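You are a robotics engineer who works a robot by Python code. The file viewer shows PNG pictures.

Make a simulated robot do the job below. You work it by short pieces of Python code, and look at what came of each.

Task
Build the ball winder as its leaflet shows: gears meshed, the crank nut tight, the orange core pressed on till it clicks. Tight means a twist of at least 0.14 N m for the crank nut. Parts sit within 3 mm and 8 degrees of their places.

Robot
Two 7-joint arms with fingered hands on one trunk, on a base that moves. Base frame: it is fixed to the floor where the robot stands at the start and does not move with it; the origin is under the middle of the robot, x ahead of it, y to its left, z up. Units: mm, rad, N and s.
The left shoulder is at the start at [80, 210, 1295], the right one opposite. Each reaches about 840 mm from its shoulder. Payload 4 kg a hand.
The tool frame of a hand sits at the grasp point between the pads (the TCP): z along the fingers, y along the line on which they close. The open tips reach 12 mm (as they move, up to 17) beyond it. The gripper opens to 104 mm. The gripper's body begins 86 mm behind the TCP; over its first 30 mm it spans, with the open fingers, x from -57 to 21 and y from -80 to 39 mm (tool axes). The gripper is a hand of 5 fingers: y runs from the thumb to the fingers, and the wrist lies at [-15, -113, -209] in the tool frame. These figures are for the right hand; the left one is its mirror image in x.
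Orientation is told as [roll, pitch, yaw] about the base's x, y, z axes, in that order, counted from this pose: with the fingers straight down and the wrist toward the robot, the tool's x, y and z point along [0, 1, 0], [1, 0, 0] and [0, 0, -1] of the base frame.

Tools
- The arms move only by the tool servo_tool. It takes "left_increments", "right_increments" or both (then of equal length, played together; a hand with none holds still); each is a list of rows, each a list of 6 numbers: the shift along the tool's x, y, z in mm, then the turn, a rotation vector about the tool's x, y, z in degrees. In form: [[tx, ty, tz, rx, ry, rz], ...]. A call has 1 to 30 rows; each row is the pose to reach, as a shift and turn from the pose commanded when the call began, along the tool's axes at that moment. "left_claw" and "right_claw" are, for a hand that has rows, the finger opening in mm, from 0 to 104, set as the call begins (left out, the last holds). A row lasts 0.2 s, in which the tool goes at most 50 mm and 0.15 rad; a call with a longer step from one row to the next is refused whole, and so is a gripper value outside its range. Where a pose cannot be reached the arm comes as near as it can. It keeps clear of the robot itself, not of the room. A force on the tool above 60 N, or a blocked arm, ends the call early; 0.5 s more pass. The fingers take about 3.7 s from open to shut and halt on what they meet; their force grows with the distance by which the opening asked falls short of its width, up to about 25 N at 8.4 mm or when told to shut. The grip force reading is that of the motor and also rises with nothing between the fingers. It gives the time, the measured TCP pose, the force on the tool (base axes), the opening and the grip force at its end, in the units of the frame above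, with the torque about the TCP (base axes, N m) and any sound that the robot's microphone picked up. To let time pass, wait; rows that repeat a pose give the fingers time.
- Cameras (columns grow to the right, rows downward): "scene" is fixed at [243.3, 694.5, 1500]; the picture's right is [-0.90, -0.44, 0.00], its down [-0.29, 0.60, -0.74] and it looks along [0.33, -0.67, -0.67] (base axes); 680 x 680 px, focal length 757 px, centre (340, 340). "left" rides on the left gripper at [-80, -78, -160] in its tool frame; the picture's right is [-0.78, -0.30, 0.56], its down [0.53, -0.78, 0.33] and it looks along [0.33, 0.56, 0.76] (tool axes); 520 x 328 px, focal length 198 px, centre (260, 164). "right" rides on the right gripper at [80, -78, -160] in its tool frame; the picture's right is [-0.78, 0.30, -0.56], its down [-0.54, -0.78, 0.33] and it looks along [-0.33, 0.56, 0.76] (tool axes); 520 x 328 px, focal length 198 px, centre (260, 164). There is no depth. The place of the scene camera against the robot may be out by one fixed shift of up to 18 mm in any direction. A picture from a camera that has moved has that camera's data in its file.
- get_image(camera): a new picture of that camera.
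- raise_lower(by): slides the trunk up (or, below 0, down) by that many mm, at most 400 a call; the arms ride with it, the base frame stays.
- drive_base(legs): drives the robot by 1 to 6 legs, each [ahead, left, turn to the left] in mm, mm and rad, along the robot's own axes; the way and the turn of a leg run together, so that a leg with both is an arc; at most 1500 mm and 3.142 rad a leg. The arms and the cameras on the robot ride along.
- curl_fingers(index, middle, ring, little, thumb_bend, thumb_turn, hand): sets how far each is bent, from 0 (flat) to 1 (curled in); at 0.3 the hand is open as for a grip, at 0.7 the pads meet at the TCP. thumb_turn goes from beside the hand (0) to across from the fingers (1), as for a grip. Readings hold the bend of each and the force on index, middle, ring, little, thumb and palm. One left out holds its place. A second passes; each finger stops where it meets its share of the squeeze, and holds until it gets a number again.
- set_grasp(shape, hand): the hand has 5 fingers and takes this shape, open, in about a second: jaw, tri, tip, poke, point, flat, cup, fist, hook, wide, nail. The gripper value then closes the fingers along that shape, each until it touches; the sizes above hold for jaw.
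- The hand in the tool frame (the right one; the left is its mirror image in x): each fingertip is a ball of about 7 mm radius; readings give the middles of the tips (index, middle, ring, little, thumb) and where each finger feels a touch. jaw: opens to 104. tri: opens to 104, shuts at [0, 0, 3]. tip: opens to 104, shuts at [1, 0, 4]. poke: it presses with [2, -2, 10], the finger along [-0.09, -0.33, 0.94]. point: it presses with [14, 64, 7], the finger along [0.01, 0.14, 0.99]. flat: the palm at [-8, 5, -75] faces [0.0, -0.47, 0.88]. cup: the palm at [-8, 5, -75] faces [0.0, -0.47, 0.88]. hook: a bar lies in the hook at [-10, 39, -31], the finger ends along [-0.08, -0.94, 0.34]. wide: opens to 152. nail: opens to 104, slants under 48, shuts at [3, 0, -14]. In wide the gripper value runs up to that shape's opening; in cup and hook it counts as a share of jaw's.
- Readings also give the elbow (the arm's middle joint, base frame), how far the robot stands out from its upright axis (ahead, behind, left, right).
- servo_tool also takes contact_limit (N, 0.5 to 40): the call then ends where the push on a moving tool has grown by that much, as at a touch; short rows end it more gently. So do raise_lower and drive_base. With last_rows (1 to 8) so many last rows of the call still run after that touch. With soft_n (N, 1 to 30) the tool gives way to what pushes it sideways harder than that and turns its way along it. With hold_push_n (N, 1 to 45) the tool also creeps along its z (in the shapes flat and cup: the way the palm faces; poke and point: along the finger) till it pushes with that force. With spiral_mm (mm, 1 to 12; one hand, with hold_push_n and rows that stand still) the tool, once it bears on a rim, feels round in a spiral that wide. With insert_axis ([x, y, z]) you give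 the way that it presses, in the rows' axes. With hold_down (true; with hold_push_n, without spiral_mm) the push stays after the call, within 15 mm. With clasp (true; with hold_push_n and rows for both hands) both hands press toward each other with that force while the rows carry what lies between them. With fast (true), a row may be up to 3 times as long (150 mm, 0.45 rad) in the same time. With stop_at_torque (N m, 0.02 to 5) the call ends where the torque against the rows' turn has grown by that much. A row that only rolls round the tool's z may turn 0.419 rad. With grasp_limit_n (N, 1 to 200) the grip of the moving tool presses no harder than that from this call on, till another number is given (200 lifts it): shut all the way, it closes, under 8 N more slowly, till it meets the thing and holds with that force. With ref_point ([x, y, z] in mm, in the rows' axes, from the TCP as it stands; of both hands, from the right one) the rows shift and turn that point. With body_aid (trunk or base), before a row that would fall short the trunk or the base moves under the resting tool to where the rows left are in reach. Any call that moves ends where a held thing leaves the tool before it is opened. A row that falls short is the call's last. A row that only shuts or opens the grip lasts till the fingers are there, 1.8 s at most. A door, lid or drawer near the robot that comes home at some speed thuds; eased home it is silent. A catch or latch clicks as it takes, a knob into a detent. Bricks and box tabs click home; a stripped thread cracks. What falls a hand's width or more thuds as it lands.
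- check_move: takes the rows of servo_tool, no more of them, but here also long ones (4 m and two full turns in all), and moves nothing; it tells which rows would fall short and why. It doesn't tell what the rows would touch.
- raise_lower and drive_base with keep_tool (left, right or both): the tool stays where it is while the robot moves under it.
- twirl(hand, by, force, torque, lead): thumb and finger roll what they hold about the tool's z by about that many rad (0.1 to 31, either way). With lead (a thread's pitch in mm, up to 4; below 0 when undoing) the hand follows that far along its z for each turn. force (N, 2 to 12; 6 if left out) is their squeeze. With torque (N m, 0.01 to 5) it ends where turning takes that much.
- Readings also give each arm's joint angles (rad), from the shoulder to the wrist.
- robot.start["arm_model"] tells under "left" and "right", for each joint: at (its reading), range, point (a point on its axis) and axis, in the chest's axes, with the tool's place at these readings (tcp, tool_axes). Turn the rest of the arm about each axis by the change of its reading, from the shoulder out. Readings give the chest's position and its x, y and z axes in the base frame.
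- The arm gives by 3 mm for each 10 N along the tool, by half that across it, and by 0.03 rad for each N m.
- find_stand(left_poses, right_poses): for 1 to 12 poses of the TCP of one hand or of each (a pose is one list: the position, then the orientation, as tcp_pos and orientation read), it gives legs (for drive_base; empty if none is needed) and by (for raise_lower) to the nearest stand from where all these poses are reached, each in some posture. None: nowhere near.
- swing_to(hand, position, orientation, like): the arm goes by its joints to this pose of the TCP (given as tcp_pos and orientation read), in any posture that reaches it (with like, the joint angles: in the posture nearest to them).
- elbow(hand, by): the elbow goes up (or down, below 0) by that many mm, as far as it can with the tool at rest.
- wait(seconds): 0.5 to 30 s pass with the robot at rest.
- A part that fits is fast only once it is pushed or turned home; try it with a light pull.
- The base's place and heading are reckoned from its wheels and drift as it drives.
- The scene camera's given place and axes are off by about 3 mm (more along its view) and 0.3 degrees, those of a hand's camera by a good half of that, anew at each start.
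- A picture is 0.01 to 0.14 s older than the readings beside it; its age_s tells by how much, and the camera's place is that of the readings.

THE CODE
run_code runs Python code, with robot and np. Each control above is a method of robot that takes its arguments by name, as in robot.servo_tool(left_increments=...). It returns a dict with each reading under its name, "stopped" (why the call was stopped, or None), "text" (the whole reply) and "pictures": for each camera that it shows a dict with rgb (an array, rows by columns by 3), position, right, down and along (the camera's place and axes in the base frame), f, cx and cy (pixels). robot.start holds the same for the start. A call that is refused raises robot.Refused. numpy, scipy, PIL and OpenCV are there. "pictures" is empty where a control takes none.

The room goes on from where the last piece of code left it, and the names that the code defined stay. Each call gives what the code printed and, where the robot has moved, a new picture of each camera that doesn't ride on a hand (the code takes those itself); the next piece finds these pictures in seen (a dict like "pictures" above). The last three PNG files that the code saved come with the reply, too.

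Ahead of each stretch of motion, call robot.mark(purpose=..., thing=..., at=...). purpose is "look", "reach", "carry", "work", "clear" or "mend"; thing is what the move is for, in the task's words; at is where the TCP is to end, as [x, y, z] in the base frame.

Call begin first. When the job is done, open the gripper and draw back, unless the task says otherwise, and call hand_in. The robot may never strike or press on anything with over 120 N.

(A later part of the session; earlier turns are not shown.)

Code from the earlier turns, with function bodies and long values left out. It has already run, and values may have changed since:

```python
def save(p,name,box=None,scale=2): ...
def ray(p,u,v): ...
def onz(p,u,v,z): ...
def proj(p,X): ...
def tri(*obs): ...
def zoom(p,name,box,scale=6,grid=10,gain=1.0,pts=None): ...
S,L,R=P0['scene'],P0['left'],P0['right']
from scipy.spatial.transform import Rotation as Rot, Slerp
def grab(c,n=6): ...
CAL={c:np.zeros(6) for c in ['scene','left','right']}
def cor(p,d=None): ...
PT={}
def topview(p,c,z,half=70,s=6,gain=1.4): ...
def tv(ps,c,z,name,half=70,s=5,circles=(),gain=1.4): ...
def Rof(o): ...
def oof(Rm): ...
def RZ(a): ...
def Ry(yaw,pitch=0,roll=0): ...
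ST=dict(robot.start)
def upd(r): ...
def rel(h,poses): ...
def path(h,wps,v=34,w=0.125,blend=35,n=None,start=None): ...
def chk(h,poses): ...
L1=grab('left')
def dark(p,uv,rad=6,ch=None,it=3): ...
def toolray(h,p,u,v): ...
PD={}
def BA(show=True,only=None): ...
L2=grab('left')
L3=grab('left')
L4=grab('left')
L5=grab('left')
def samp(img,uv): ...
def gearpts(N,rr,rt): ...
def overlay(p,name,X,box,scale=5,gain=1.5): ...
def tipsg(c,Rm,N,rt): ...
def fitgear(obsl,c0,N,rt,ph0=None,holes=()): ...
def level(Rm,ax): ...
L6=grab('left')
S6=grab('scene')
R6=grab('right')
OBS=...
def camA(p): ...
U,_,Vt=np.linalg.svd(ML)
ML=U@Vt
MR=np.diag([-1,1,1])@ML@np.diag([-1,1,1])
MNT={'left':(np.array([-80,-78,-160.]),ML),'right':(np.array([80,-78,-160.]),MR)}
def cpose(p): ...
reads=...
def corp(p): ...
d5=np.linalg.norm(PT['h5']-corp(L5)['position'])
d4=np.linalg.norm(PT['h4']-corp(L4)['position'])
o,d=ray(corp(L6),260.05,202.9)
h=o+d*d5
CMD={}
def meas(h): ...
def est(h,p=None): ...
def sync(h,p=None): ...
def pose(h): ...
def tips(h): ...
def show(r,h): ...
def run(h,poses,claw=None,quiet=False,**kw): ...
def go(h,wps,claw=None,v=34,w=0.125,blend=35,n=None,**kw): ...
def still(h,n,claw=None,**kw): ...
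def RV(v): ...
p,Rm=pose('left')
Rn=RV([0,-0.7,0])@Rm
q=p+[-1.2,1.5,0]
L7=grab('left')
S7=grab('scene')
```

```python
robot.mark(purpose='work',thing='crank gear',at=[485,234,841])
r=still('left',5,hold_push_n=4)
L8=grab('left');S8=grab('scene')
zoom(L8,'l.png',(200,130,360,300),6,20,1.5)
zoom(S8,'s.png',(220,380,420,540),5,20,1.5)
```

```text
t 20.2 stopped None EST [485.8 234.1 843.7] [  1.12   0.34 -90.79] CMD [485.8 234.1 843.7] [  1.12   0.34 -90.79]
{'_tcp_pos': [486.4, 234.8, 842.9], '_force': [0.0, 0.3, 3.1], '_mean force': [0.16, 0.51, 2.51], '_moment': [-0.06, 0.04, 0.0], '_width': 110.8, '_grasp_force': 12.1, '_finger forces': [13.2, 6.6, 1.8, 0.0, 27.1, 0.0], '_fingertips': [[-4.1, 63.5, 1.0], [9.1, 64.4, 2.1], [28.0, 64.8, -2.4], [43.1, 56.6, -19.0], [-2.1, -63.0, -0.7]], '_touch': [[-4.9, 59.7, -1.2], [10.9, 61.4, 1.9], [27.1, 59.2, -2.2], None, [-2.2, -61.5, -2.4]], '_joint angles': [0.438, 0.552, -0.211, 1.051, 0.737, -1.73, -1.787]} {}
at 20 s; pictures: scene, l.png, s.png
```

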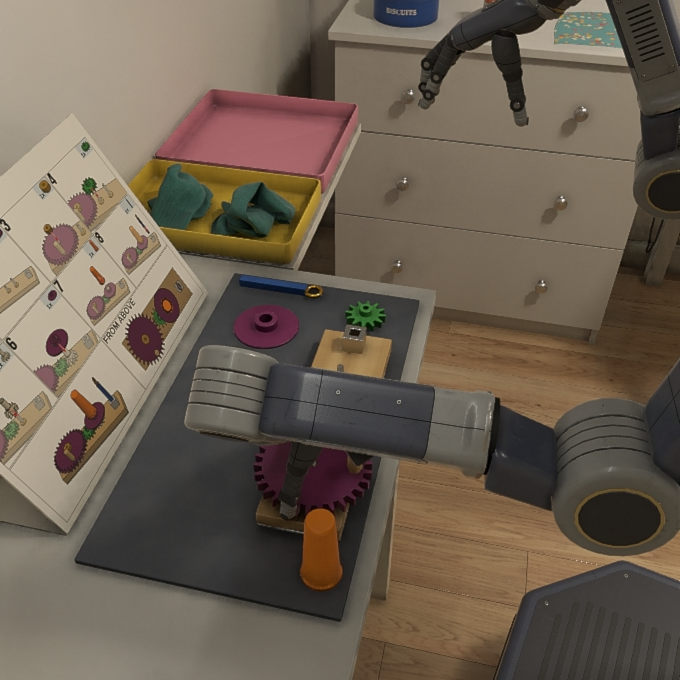

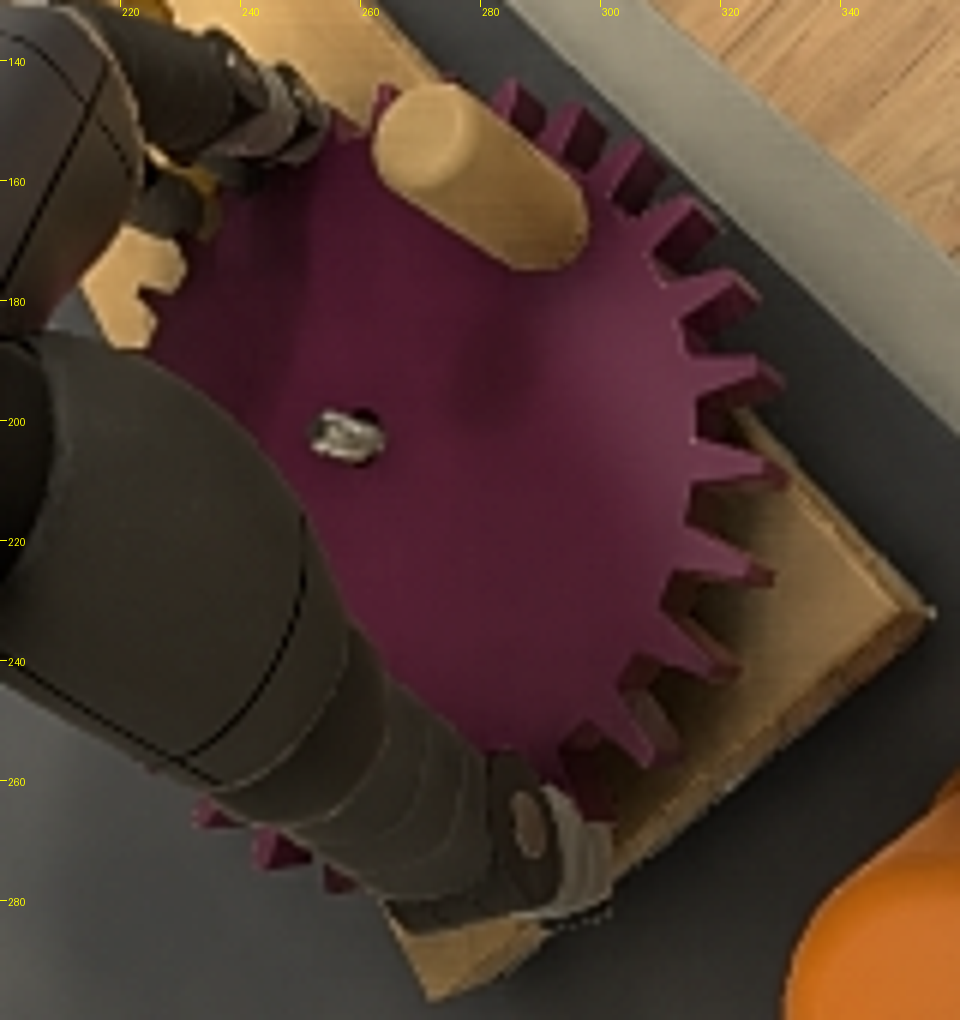

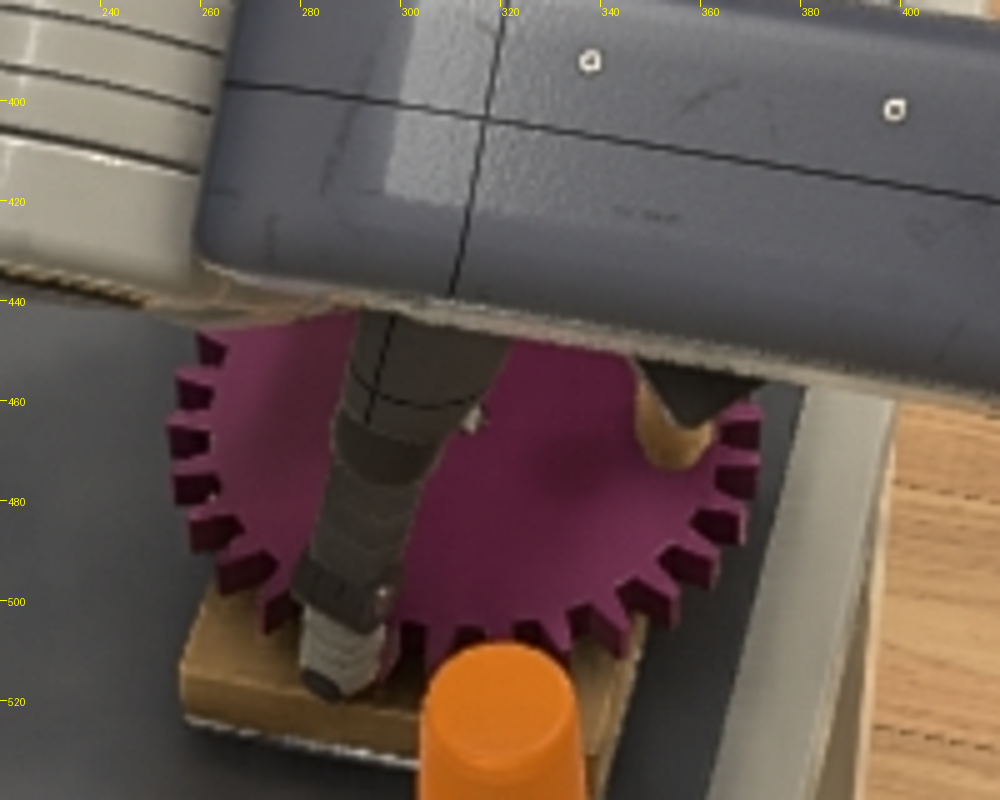

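```python
robot.mark(purpose='clear',thing='crank gear',at=[486,235,915])
p,Rm=pose('left')
ps=[(p+[0,0,0.8],Rm)]*3+[(p+[0,0.3,z],Rm) for z in (3,8,17,32,50,64,72)]
r=run('left',ps,claw=124)
L9=grab('left');S9=grab('scene')
zoom(L9,'l.png',(200,100,420,320),5,20,1.3)
zoom(S9,'s.png',(220,380,420,540),5,20,1.5)
```

```text
t 24.1 stopped None EST [484.8 234.1 914.5] [  1.07   0.39 -90.71] CMD [485.8 234.4 915.7] [  1.12   0.34 -90.79]
{'_tcp_pos': [484.9, 234.7, 913.9], '_force': [-0.1, 0.5, 0.5], '_moment': [-0.01, 0.03, 0.0], '_width': 123.4, '_grasp_force': 0.0, '_finger forces': [0.0, 0.0, 0.0, 0.0, 0.0, 0.1], '_fingertips': [[-6.3, 68.6, -3.1], [11.2, 68.6, -1.8], [27.6, 69.8, -6.2], [42.4, 65.6, -26.5], [0.1, -69.0, -4.2]], '_joint angles': [0.435, 0.597, -0.192, 1.225, 0.77, -1.901, -1.648]} {}
at 24 s; pictures: scene, l.png, s.png
```

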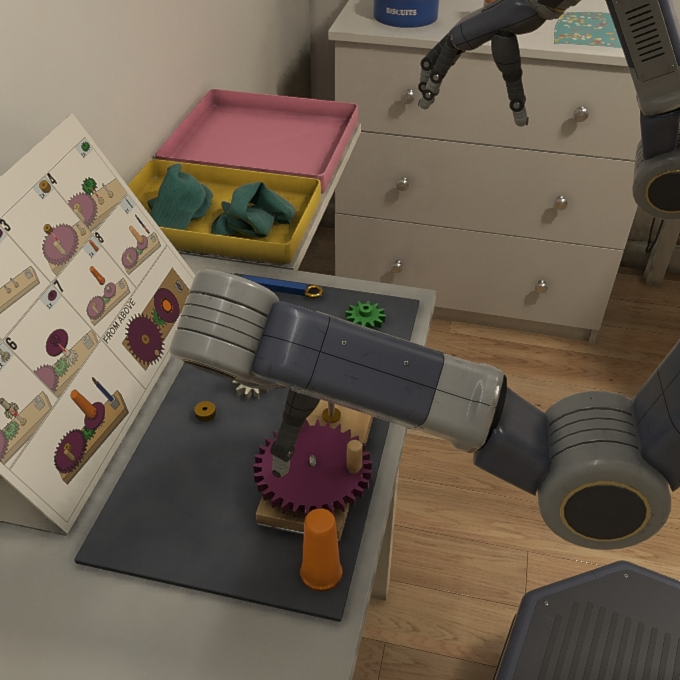

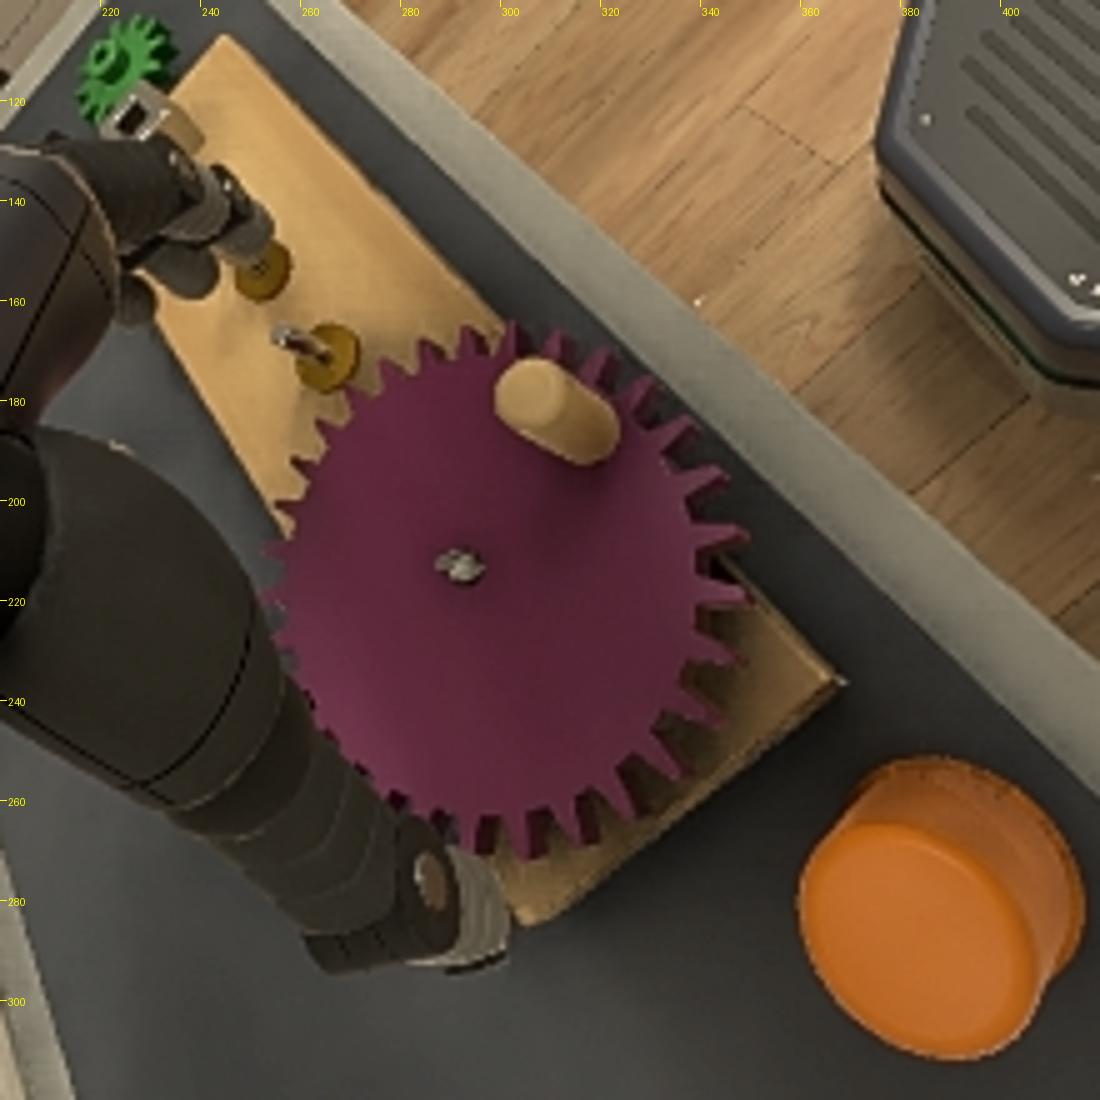

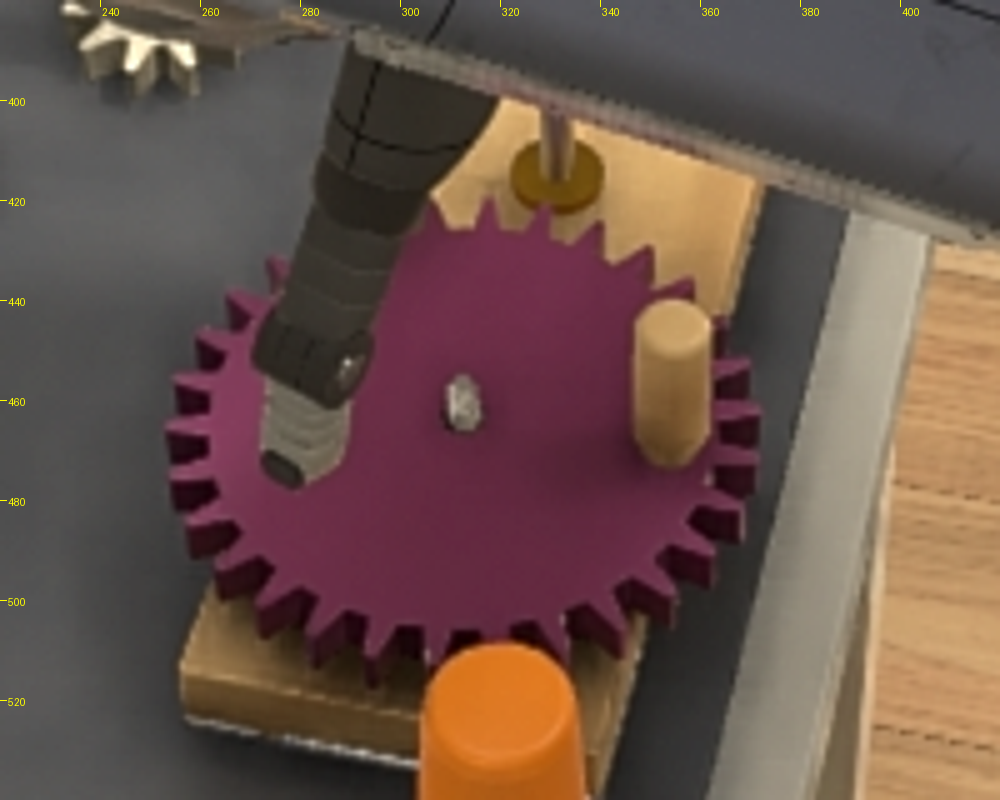

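```python
ts=np.array([(431,203),(490,197),(546,204),(602,220),(652,247),(693,279),(750,360),(760,411),(757,457),(740,506),(712,554),(671,592),(620,622),(373,648),(313,635),(260,605),(217,565),(186,524),(168,476),(167,426),(174,377),(195,333),(227,294),(269,258)])/5+[220,380]
tl=np.array([(383,360),(421,340),(465,326),(512,321),(556,330),(600,349),(646,377),(686,418),(716,469),(738,530),(744,594),(736,660),(713,722),(677,776),(630,813),(580,839),(523,849),(316,421),(290,461),(274,506),(262,551)])/5+[200,100]
OBS+=[('w2',L9,(200+327/5,100+358/5),.4),('pin2',L9,(200+282/5,100+336/5),.4),('stud',L9,(200+445/5,100+563/5),.5),('sock',L9,(200+131/5,100+120/5),.4),('green',L9,(200+102/5,100+59/5),.4),
('stud',L8,(200+326/6,130+430/6),.5),('h9',L9,(200+465/5,100+568/5),.4),('h9',S9,(220+462/5,380+414/5),.4),('h9',L8,(200+360/6,130+437/6),.4)]
BA(only=['h9','stud','w1','w2','pin2','nut','big','matFR','green'])
x,e=fitgear([(L9,tl),(S9,ts)],PT['h9'],30,64);print(x.round(2),e)
zoom(S,'s.png',(185,392,225,432),20,5,1.8)
zoom(S,'s2.png',(150,530,210,570),16,5,2.5,pts=proj(cor(S),np.vstack([tipsg(PT['big']-[0,0,dz],RZ(-2.8),30,64) for dz in (0,10,12)])))
```

```text
cost 24.315871570772423
scene [ 7.71  6.22 10.42  0.12  0.18 -0.11]
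left [ 0.03 -0.74  0.99 -0.    0.07  0.1 ]
right [ 0.16 -0.99  0.24  0.02  0.11  0.09]
big [604.6 323.3 817.1] [('s', [-0.0, -0.0]), ('l', [0.2, 0.0]), ('l', [0.1, 0.0]), ('l', [-0.3, 0.0]), ('l', [0.1, -0.1])]
green [554.8 -49.7 826.7] [('s', [0.0, 0.1]), ('l', [0.1, 0.1]), ('r', [-0.1, 0.3]), ('l', [-0.7, 0.5]), ('l', [-0.1, -0.2])]
h9 [488.3 235.2 846.4] [('l', [-0.3, -0.1]), ('s', [0.1, -0.2]), ('l', [0.3, 0.3])]
matFR [775.3 -62.3 803.9] [('s', [0.2, 0.0]), ('l', [-0.4, 0.0]), ('r', [0.3, 0.1])]
nut [653.4 199.3 818.5] [('s', [-0.0, -0.1]), ('l', [0.1, 0.0]), ('r', [0.1, 0.1]), ('l', [-0.2, 0.0])]
pin2 [506.8 152.8 857.1] [('s', [-0.2, 0.2]), ('l', [0.1, -0.1]), ('r', [-0.2, 0.2]), ('l', [-0.3, -0.4])]
stud [487.9 235.6 856.7] [('s', [-0.1, 0.0]), ('l', [-0.3, -0.0]), ('l', [0.3, -0.1]), ('l', [0.0, -0.3])]
w1 [487.9 235.6 832.3] [('s', [-0.1, -0.0]), ('l', [0.2, -0.0])]
w2 [506.7 152.8 832.3] [('s', [-0.1, 0.1]), ('l', [-0.1, 0.1]), ('r', [0.2, 0.0]), ('l', [0.1, 0.0])]
[4.8851e+02 2.3497e+02 8.4437e+02 6.7000e-01 3.4000e-01 4.2000e+00] 0.4762171067117519
at 24 s; pictures: s.png, s2.png
```

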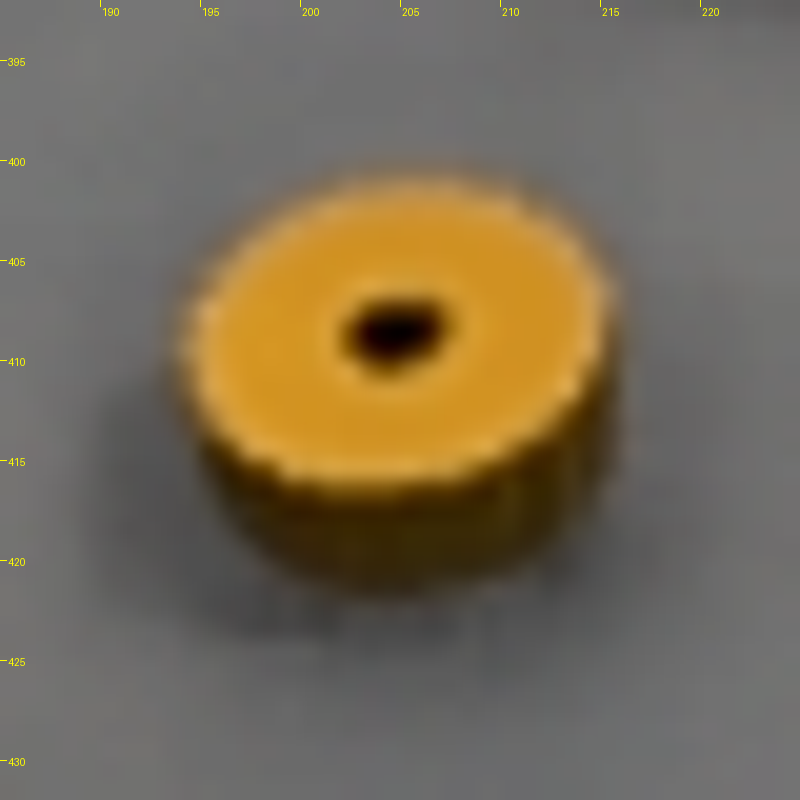

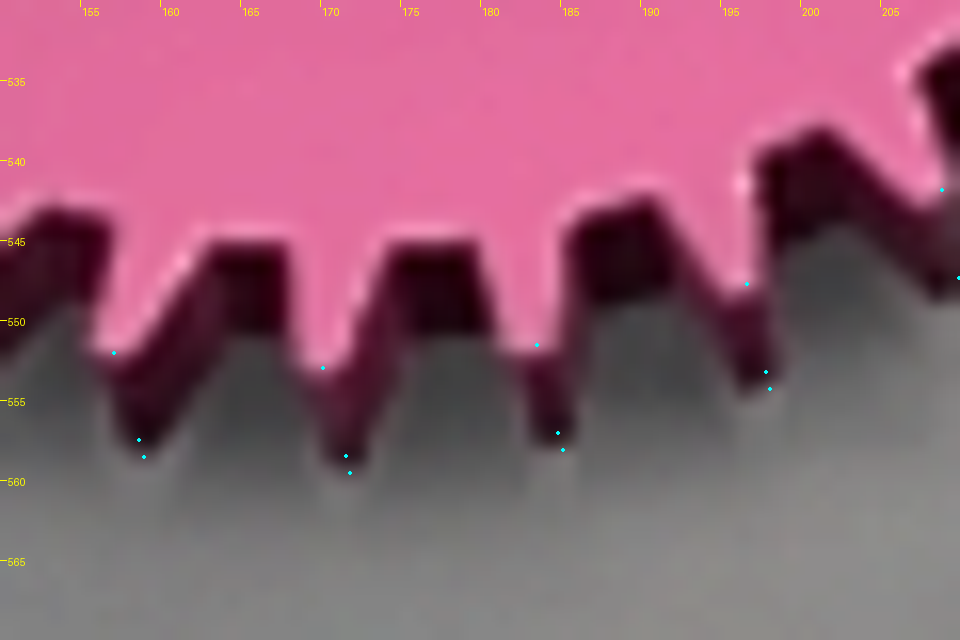

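```python
BIGPH=4.2
robot.mark(purpose='reach',thing='crank nut',at=[654,200,820])
r=upd(robot.set_grasp(shape='tip',hand='left')); show(r,'left')
Rn=Ry(-25); t=PT['nut']-Rn@np.array([-1,0,0])
wps=[([t[0]-15,t[1]+3,912],Ry(-32)),([t[0],t[1],845],Rn)]
chk('left',path('left',wps))
r=go('left',wps,claw=42)
L10=grab('left');S10=grab('scene');R10=grab('right')
zoom(L10,'l.png',(190,120,370,300),5,20,1.3)
zoom(S10,'s.png',(130,320,290,460),6,20,1.5)
zoom(R10,'r.png',(0,0,130,110),7,20,1.5)
```

```text
t 25.1 stopped None EST [483.9 233.5 913.8] [  1.03   0.46 -90.69] CMD [485.8 234.4 915.7] [  1.12   0.34 -90.79]
{'_tcp_pos': [484.8, 234.9, 913.4], '_force': [-0.1, 0.3, -0.1], '_moment': [0.0, -0.03, 0.01], '_width': 97.8, '_grasp_force': 0.1, '_finger forces': [0.1, 0.0, 0.0, 0.0, 0.0, 0.0], '_fingertips': [[-0.4, 58.2, 2.3], [8.7, -3.3, -43.3], [24.4, -6.8, -50.4], [35.8, -8.8, -55.6], [0.1, -60.1, 2.2]], '_joint angles': [0.435, 0.593, -0.192, 1.227, 0.768, -1.901, -1.648]} {}
every row is in reach
left fingertips at the last pose, as now bent (base frame): [[706.0, 177.0, 841.0], [653.0, 211.0, 887.0], [656.0, 227.0, 894.0], [660.0, 237.0, 901.0], [599.0, 227.0, 842.0]]
t 28.2 stopped None EST [652.1 200.8 841.7] [  0.26   0.06 -25.11] CMD [653.8 200.2 845. ] [  0.   0. -25.]
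{'_tcp_pos': [652.2, 200.3, 842.2], '_force': [0.0, -0.6, 0.5], '_moment': [0.0, 0.01, 0.05], '_width': 42.3, '_grasp_force': 0.0, '_finger forces': [0.1, 0.0, 0.0, 0.0, 0.0, 0.0], '_fingertips': [[-0.3, 28.3, 4.1], [9.6, -4.4, -47.0], [24.9, -7.3, -55.5], [35.7, -9.3, -62.7], [0.2, -29.3, 3.7]], '_joint angles': [0.141, 0.688, -0.072, 0.829, 0.415, -0.967, -0.654]} {}
at 28 s; pictures: scene, l.png, s.png, r.png
```

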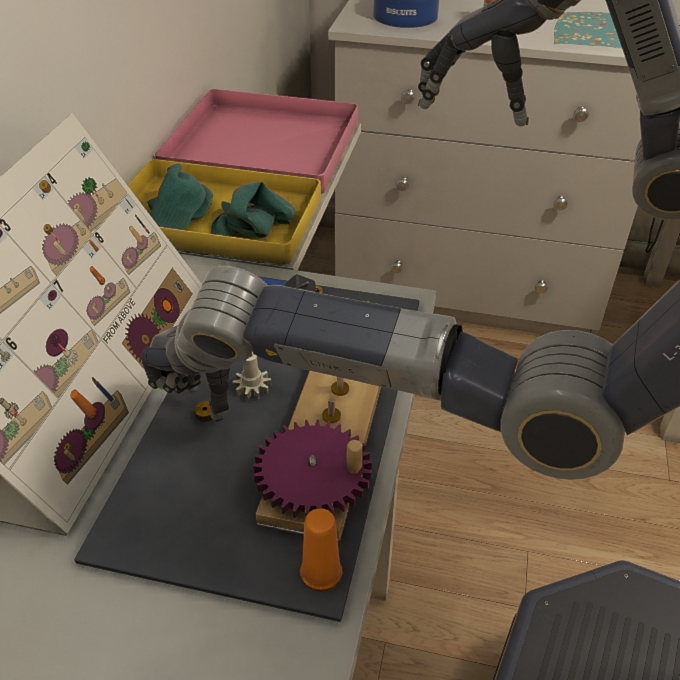

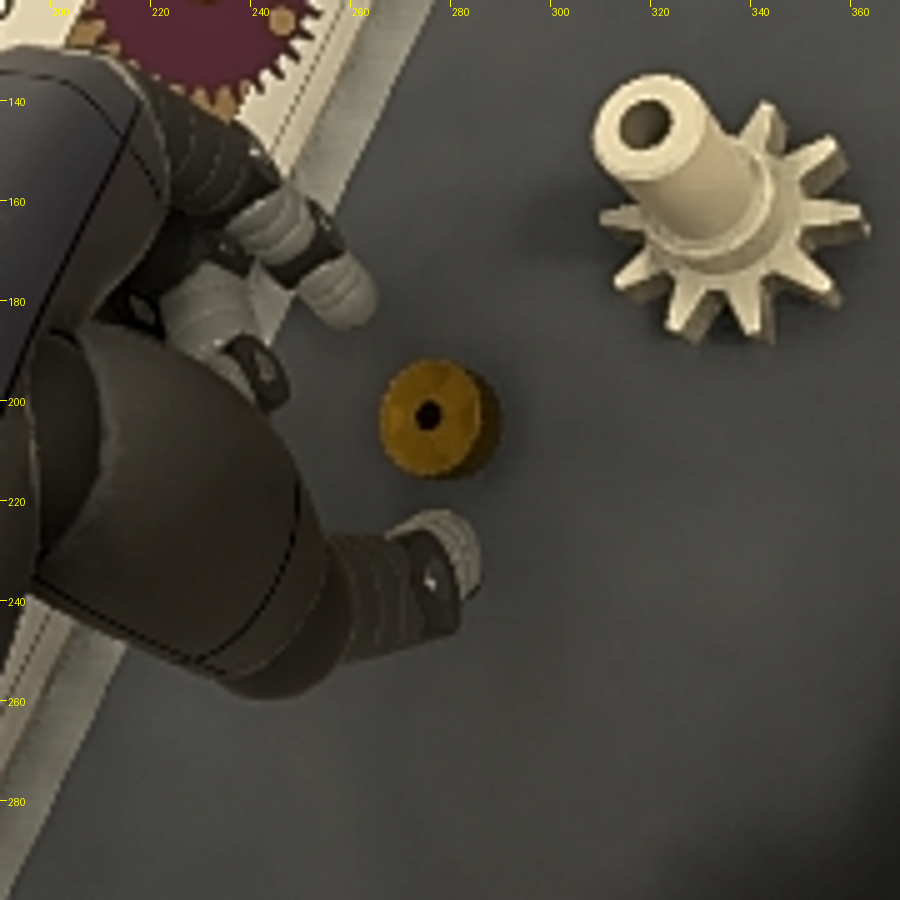

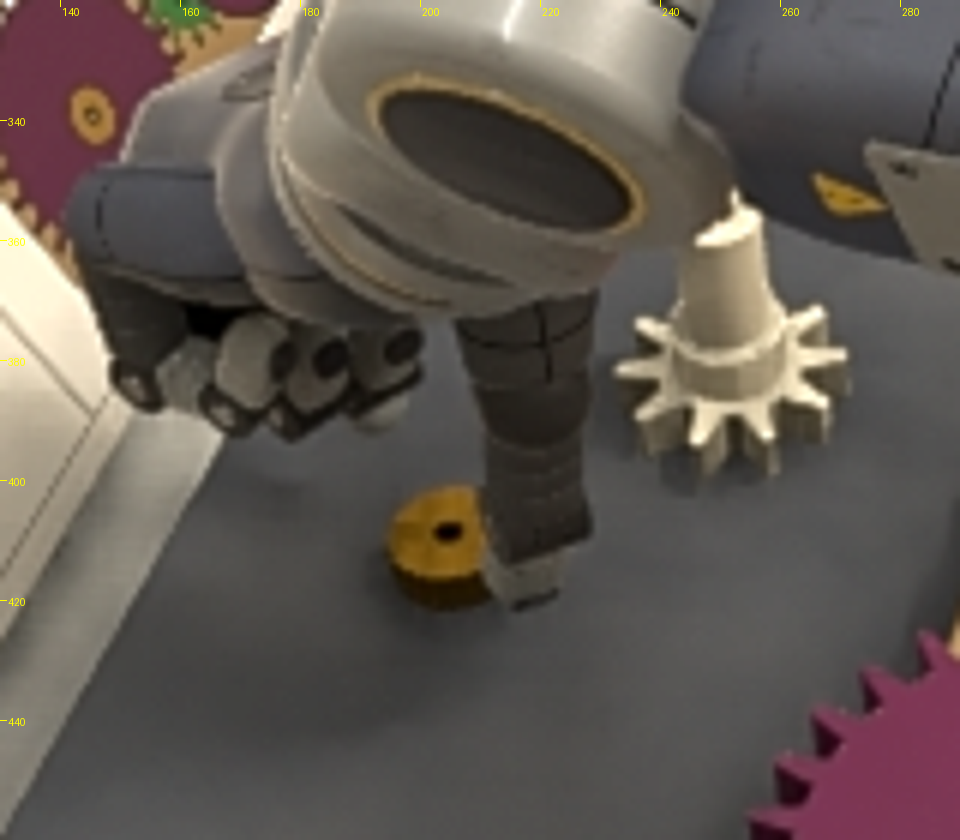

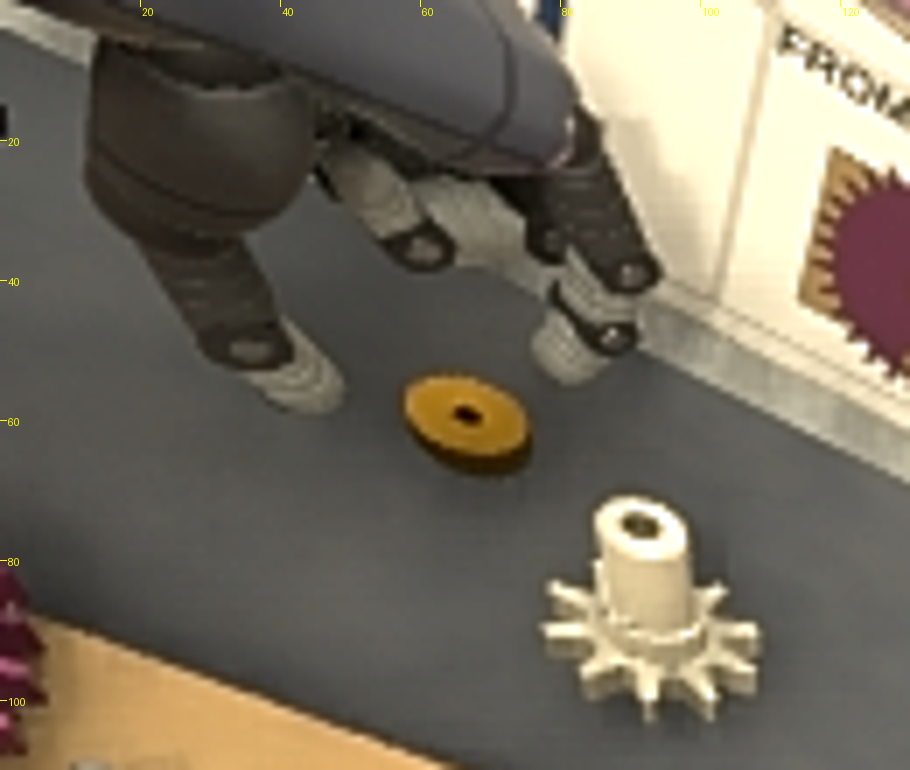

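```python
sync('left',L10)
OBS+=[('nut',L10,dark(L10,(275.7,203),6),.3),('spin',L10,dark(L10,(319,145),8),.4)]
BA(only=['nut','spin','stud'])
t=PT['nut']-Rn@np.array([0,-0.3,0])
r=go('left',[([t[0],t[1],829],Rn),([t[0],t[1],820.3],Rn)],v=5,blend=3,contact_limit=2.5)
L11=grab('left');R11=grab('right')
zoom(L11,'l.png',(220,150,310,250),9,10,1.5)
zoom(R11,'r.png',(20,20,110,90),9,10,1.5)
o,d=ray(cor(L11),*dark(L11,proj(cor(L11),PT['nut']),6)); X=o+d*(PT['nut'][2]-o[2])/d[2]; p,Rm=cpose(L11); print('nut in tool',Rm.T@(X-p))
```

```text
cost 24.476359236245315
scene [ 7.76  6.02 10.37  0.11  0.17 -0.12]
left [ 0.02 -0.82  0.99 -0.02  0.07  0.1 ]
right [ 0.1  -1.02  0.25  0.02  0.11  0.09]
nut [653.4 199.3 818.5] [('s', [-0.0, -0.2]), ('l', [0.1, -0.0]), ('r', [0.1, 0.1]), ('l', [-0.2, 0.0]), ('l', [0.0, 0.0])]
spin [628.  132.3 860.8] [('s', [-0.1, -0.0]), ('l', [0.1, 0.2]), ('r', [-0.1, 0.1]), ('l', [-0.0, -0.1])]
stud [487.9 235.6 856.7] [('s', [-0.1, 0.0]), ('l', [-0.2, -0.0]), ('l', [0.3, -0.1]), ('l', [0.0, -0.2])]
t 29.9 stopped None EST [655.2 199.4 821.8] [ -0.05  -0.32 -24.73] CMD [653.7 199.2 820.3] [  0.   0. -25.]
{'_tcp_pos': [654.9, 200.8, 822.1], '_force': [-0.3, -0.1, -0.3], '_moment': [-0.01, -0.01, -0.01], '_width': 42.3, '_grasp_force': 0.0, '_finger forces': [0.0, 0.0, 0.1, 0.1, 0.0, 0.0], '_fingertips': [[-0.3, 28.3, 4.1], [9.6, -4.4, -47.0], [24.9, -7.3, -55.5], [35.7, -9.3, -62.7], [0.2, -29.3, 3.7]], '_joint angles': [0.134, 0.696, -0.065, 0.742, 0.44, -0.892, -0.688]} {}
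nut in tool [-0.11425599 -1.5073982   3.16613163]
at 30 s; pictures: scene, l.png, r.png
```

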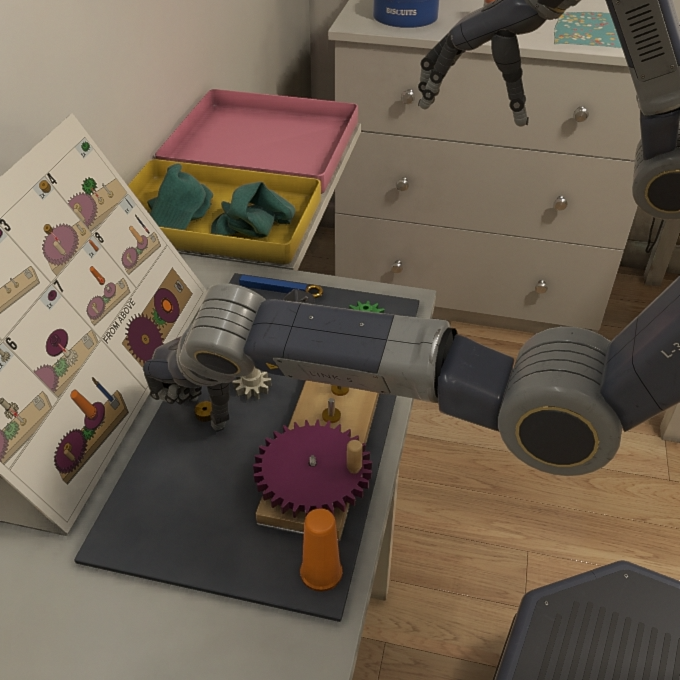

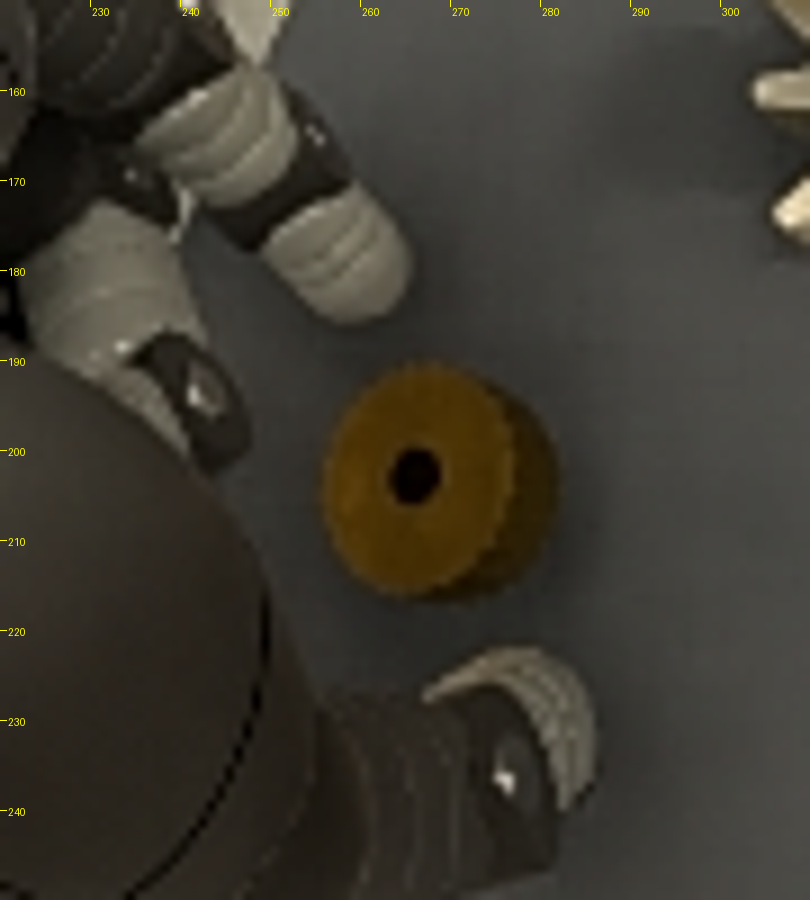

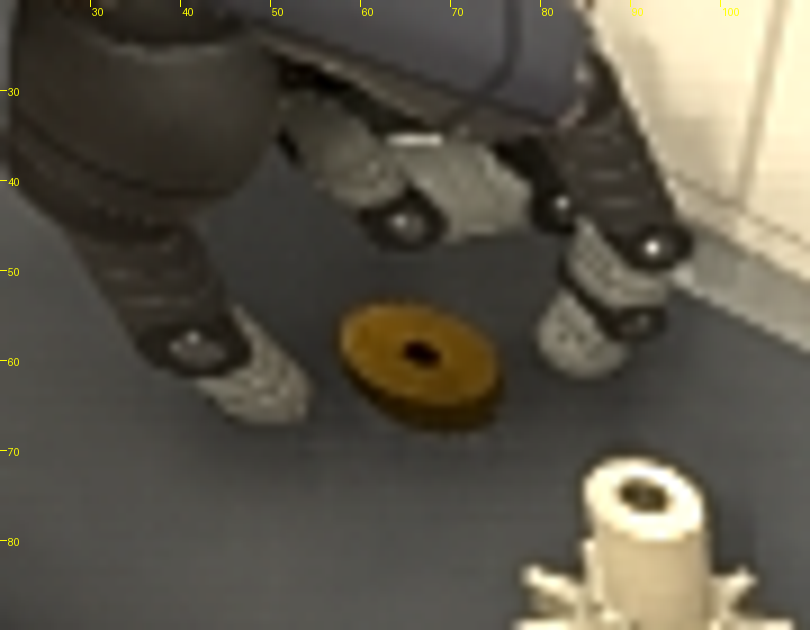

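```python
sync('left',L11); p,Rm=pose('left'); q=p+Rm@[0,-1.0,0]
r=run('left',[(q-[0,0,z],Rm) for z in (1.2,2.4,3.6,4.8,6)],contact_limit=1.5)
p,Rm=pose('left')
r=run('left',[(p+[0,0,0.3],Rm)]*4,claw=10,grasp_limit_n=8)
L12=grab('left');R12=grab('right')
zoom(L12,'l.png',(220,150,310,250),9,10,1.5)
zoom(R12,'r.png',(20,20,110,90),9,10,1.5)
o,d=ray(cor(L12),*dark(L12,proj(cor(L12),PT['nut']),6)); X=o+d*(PT['nut'][2]-o[2])/d[2]; p,Rm=cpose(L12); print('nut in tool',Rm.T@(X-p),X)
```

```text
t 31.0 stopped stopped in row 3 (left hand): the force on the tool changed by as much as was asked; the commanded pose now lies on the row's line, as far along as the tool got EST [653.5 199.2 820.7] [  0.    -0.29 -24.69] CMD [653.5 199.2 820.7] [  0.    -0.29 -24.69]
{'_tcp_pos': [653.7, 200.1, 821.5], '_force': [-0.5, -0.2, 0.4], '_moment': [0.01, 0.0, 0.01], '_width': 42.3, '_grasp_force': 0.1, '_finger forces': [0.1, 0.0, 0.1, 0.0, 0.0, 0.1], '_fingertips': [[-0.3, 28.3, 4.1], [9.6, -4.4, -47.0], [24.9, -7.3, -55.5], [35.7, -9.3, -62.7], [0.2, -29.3, 3.7]], '_joint angles': [0.134, 0.693, -0.065, 0.742, 0.44, -0.89, -0.689]} {}
t 32.6 stopped None EST [653.9 198.9 820.5] [  0.    -0.32 -24.7 ] CMD [653.5 199.2 821. ] [  0.    -0.29 -24.69]
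{'_tcp_pos': [654.0, 200.3, 820.5], '_force': [-0.1, -0.2, 0.6], '_mean force': [-0.5, 0.09, 0.09], '_moment': [-0.02, -0.01, -0.02], '_width': 21.5, '_grasp_force': 8.1, '_finger forces': [6.9, 0.0, 0.0, 0.0, 6.8, 0.0], '_fingertips': [[-0.6, 17.1, 3.7], [7.9, -4.0, -54.9], [24.9, -6.3, -63.3], [35.2, -7.1, -67.9], [0.6, -19.0, 1.5]], '_touch': [[-1.0, 12.7, 4.0], None, None, None, [1.1, -11.2, 2.9]], '_joint angles': [0.134, 0.695, -0.065, 0.74, 0.44, -0.888, -0.688]} {}
nut in tool [ 0.38827848 -0.17657287  1.97546196] [653.8552978  198.79891502 818.48389354]
at 33 s; pictures: scene, l.png, r.png
```

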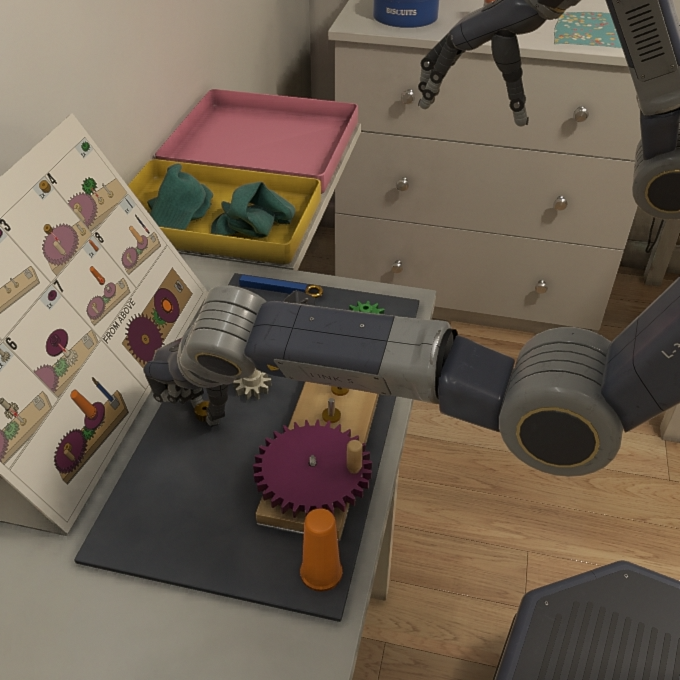

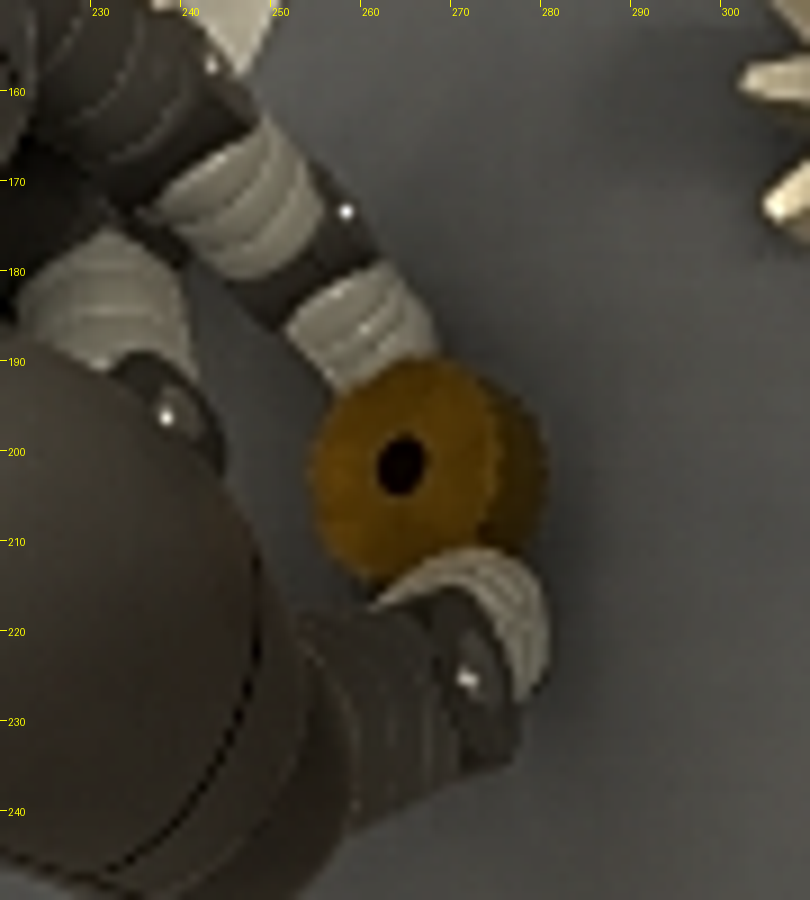

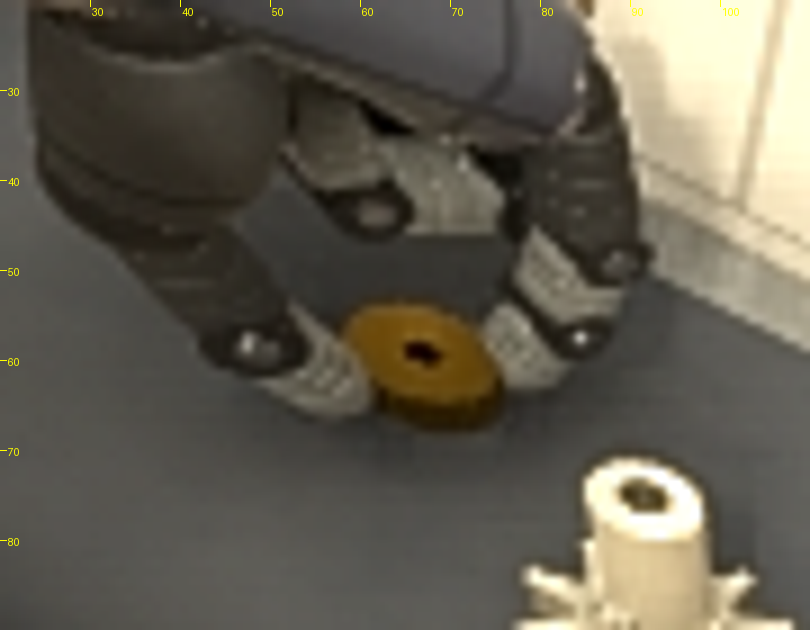

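```python
robot.mark(purpose='carry',thing='crank nut',at=[488,235,870])
p,Rm=pose('left'); Rt=Ry(-70); t=PT['stud']-Rt@[0.3,-0.2,0]
r=go('left',[([p[0],p[1],892],Ry(-30)),([t[0],t[1],897],Rt),([t[0],t[1],884],Rt)],v=28,blend=40)
L13=grab('left');S13=grab('scene')
zoom(L13,'l.png',(220,150,320,250),9,10,1.5)
zoom(S13,'s.png',(260,400,380,500),8,10,1.5)
```

```text
t 35.5 stopped None EST [487.4 235.4 883.9] [-4.300e-01 -6.000e-02 -7.013e+01] CMD [487.7 235.3 884. ] [  0.   0. -70.]
{'_tcp_pos': [488.1, 236.4, 884.2], '_force': [-0.1, -0.2, -1.5], '_moment': [-0.01, -0.01, -0.02], '_width': 21.4, '_grasp_force': 8.8, '_finger forces': [6.5, 0.0, 0.0, 0.1, 6.4, 0.0], '_fingertips': [[-0.6, 17.1, 3.7], [7.4, -1.6, -59.2], [24.9, -5.2, -64.7], [36.6, -5.1, -70.0], [0.6, -19.0, 1.5]], '_touch': [[-1.0, 12.5, 3.9], None, None, None, [0.3, -13.2, 2.9]], '_joint angles': [0.422, 0.463, -0.113, 1.302, 0.703, -1.703, -1.422]} {}
at 35 s; pictures: scene, l.png, s.png
```

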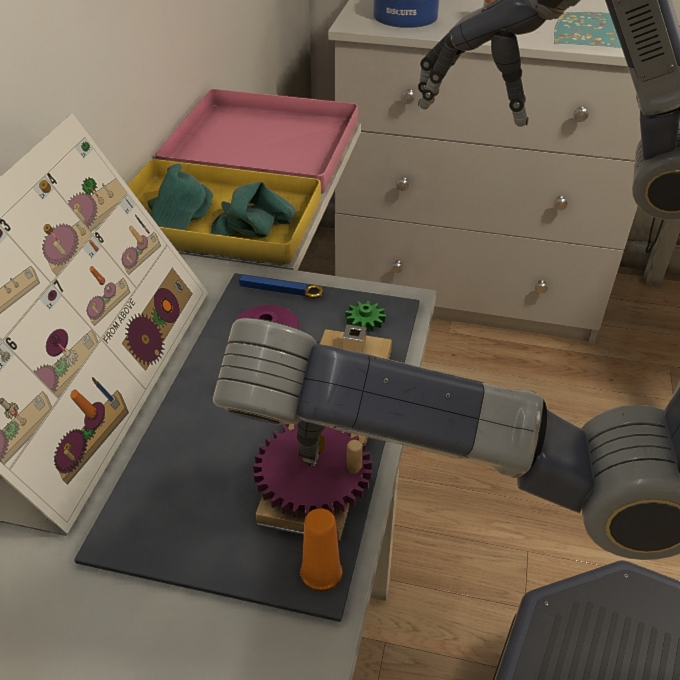

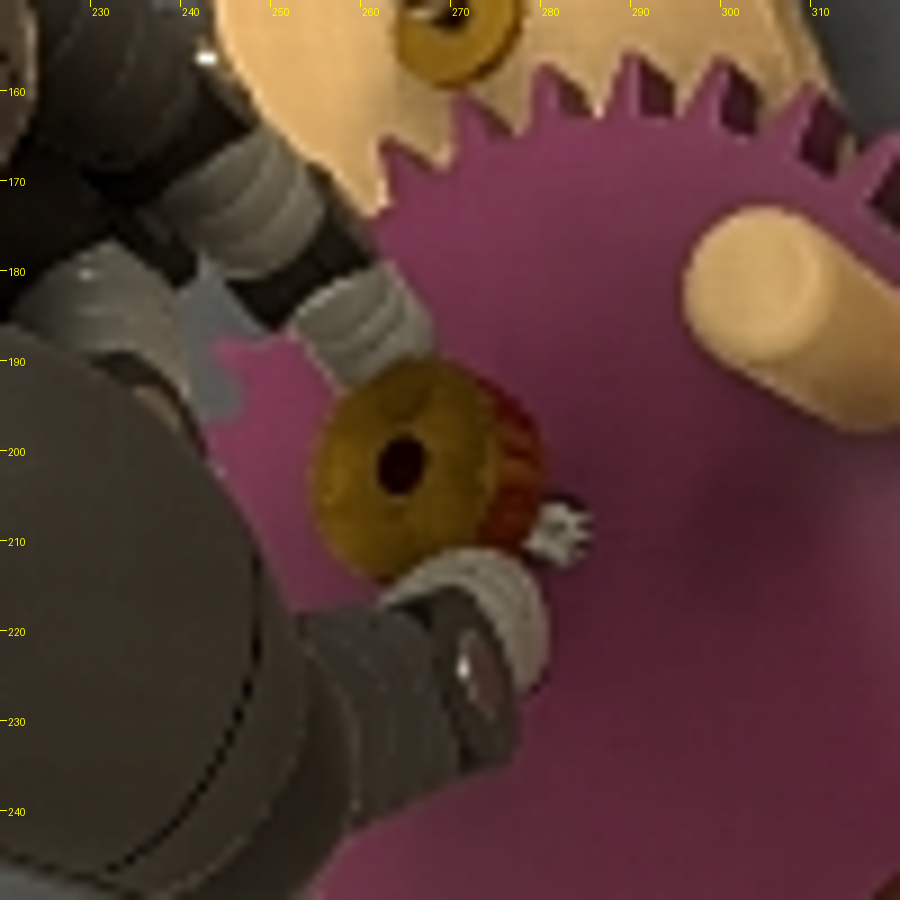

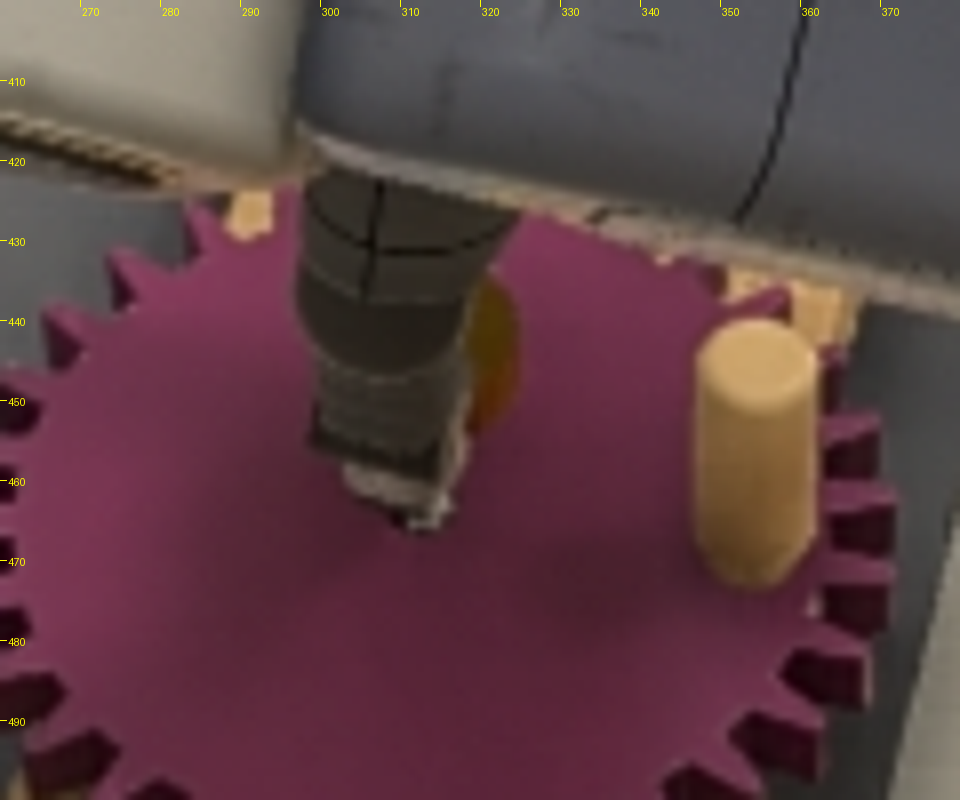

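```python
p,Rm=cpose(L13); c=cor(L13)
for z in (844.4,845.5): X=onz(c,282.2,209.0,z); print(X,Rm.T@(X-p))
nut=p+Rm@[0.39,-0.18,1.98]; nb=p+Rm@[0.39,-0.18,12.2]; print(nut,nb,proj(c,nut),dark(L13,(264.6,201.7),6))
def circ(c,r,n=36,Rm=np.eye(3)): a=np.arange(n)*2*np.pi/n; return np.array(c)+np.stack([r*np.cos(a),r*np.sin(a),0*a],1)@Rm.T
overlay(S13,'s.png',np.vstack([circ(nut,13),PT['stud']]),(290,420,340,475),16)
overlay(L13,'l.png',np.vstack([circ(nut,13),circ([*PT['stud'][:2],844.7],4.4,12),circ(PT['stud'],3,12),circ(PT['w2'],11),circ(PT['w3'],11),PT['pin2'],PT['pin3'],PT['sock']]),(225,80,315,220),8)
```

```text
[487.87815949 236.29235359 844.4       ] [ 1.40229301 -0.97730349 39.42789413]
[487.32075068 236.53581409 845.5       ] [ 0.95279313 -1.39547989 38.33105506]
[487.45181342 235.2997749  881.854482  ] [487.3823199  235.27212083 871.63475569] [264.62879634 201.78082918] [264.63490196 201.5745098 ]
at 35 s; pictures: s.png, l.png
```

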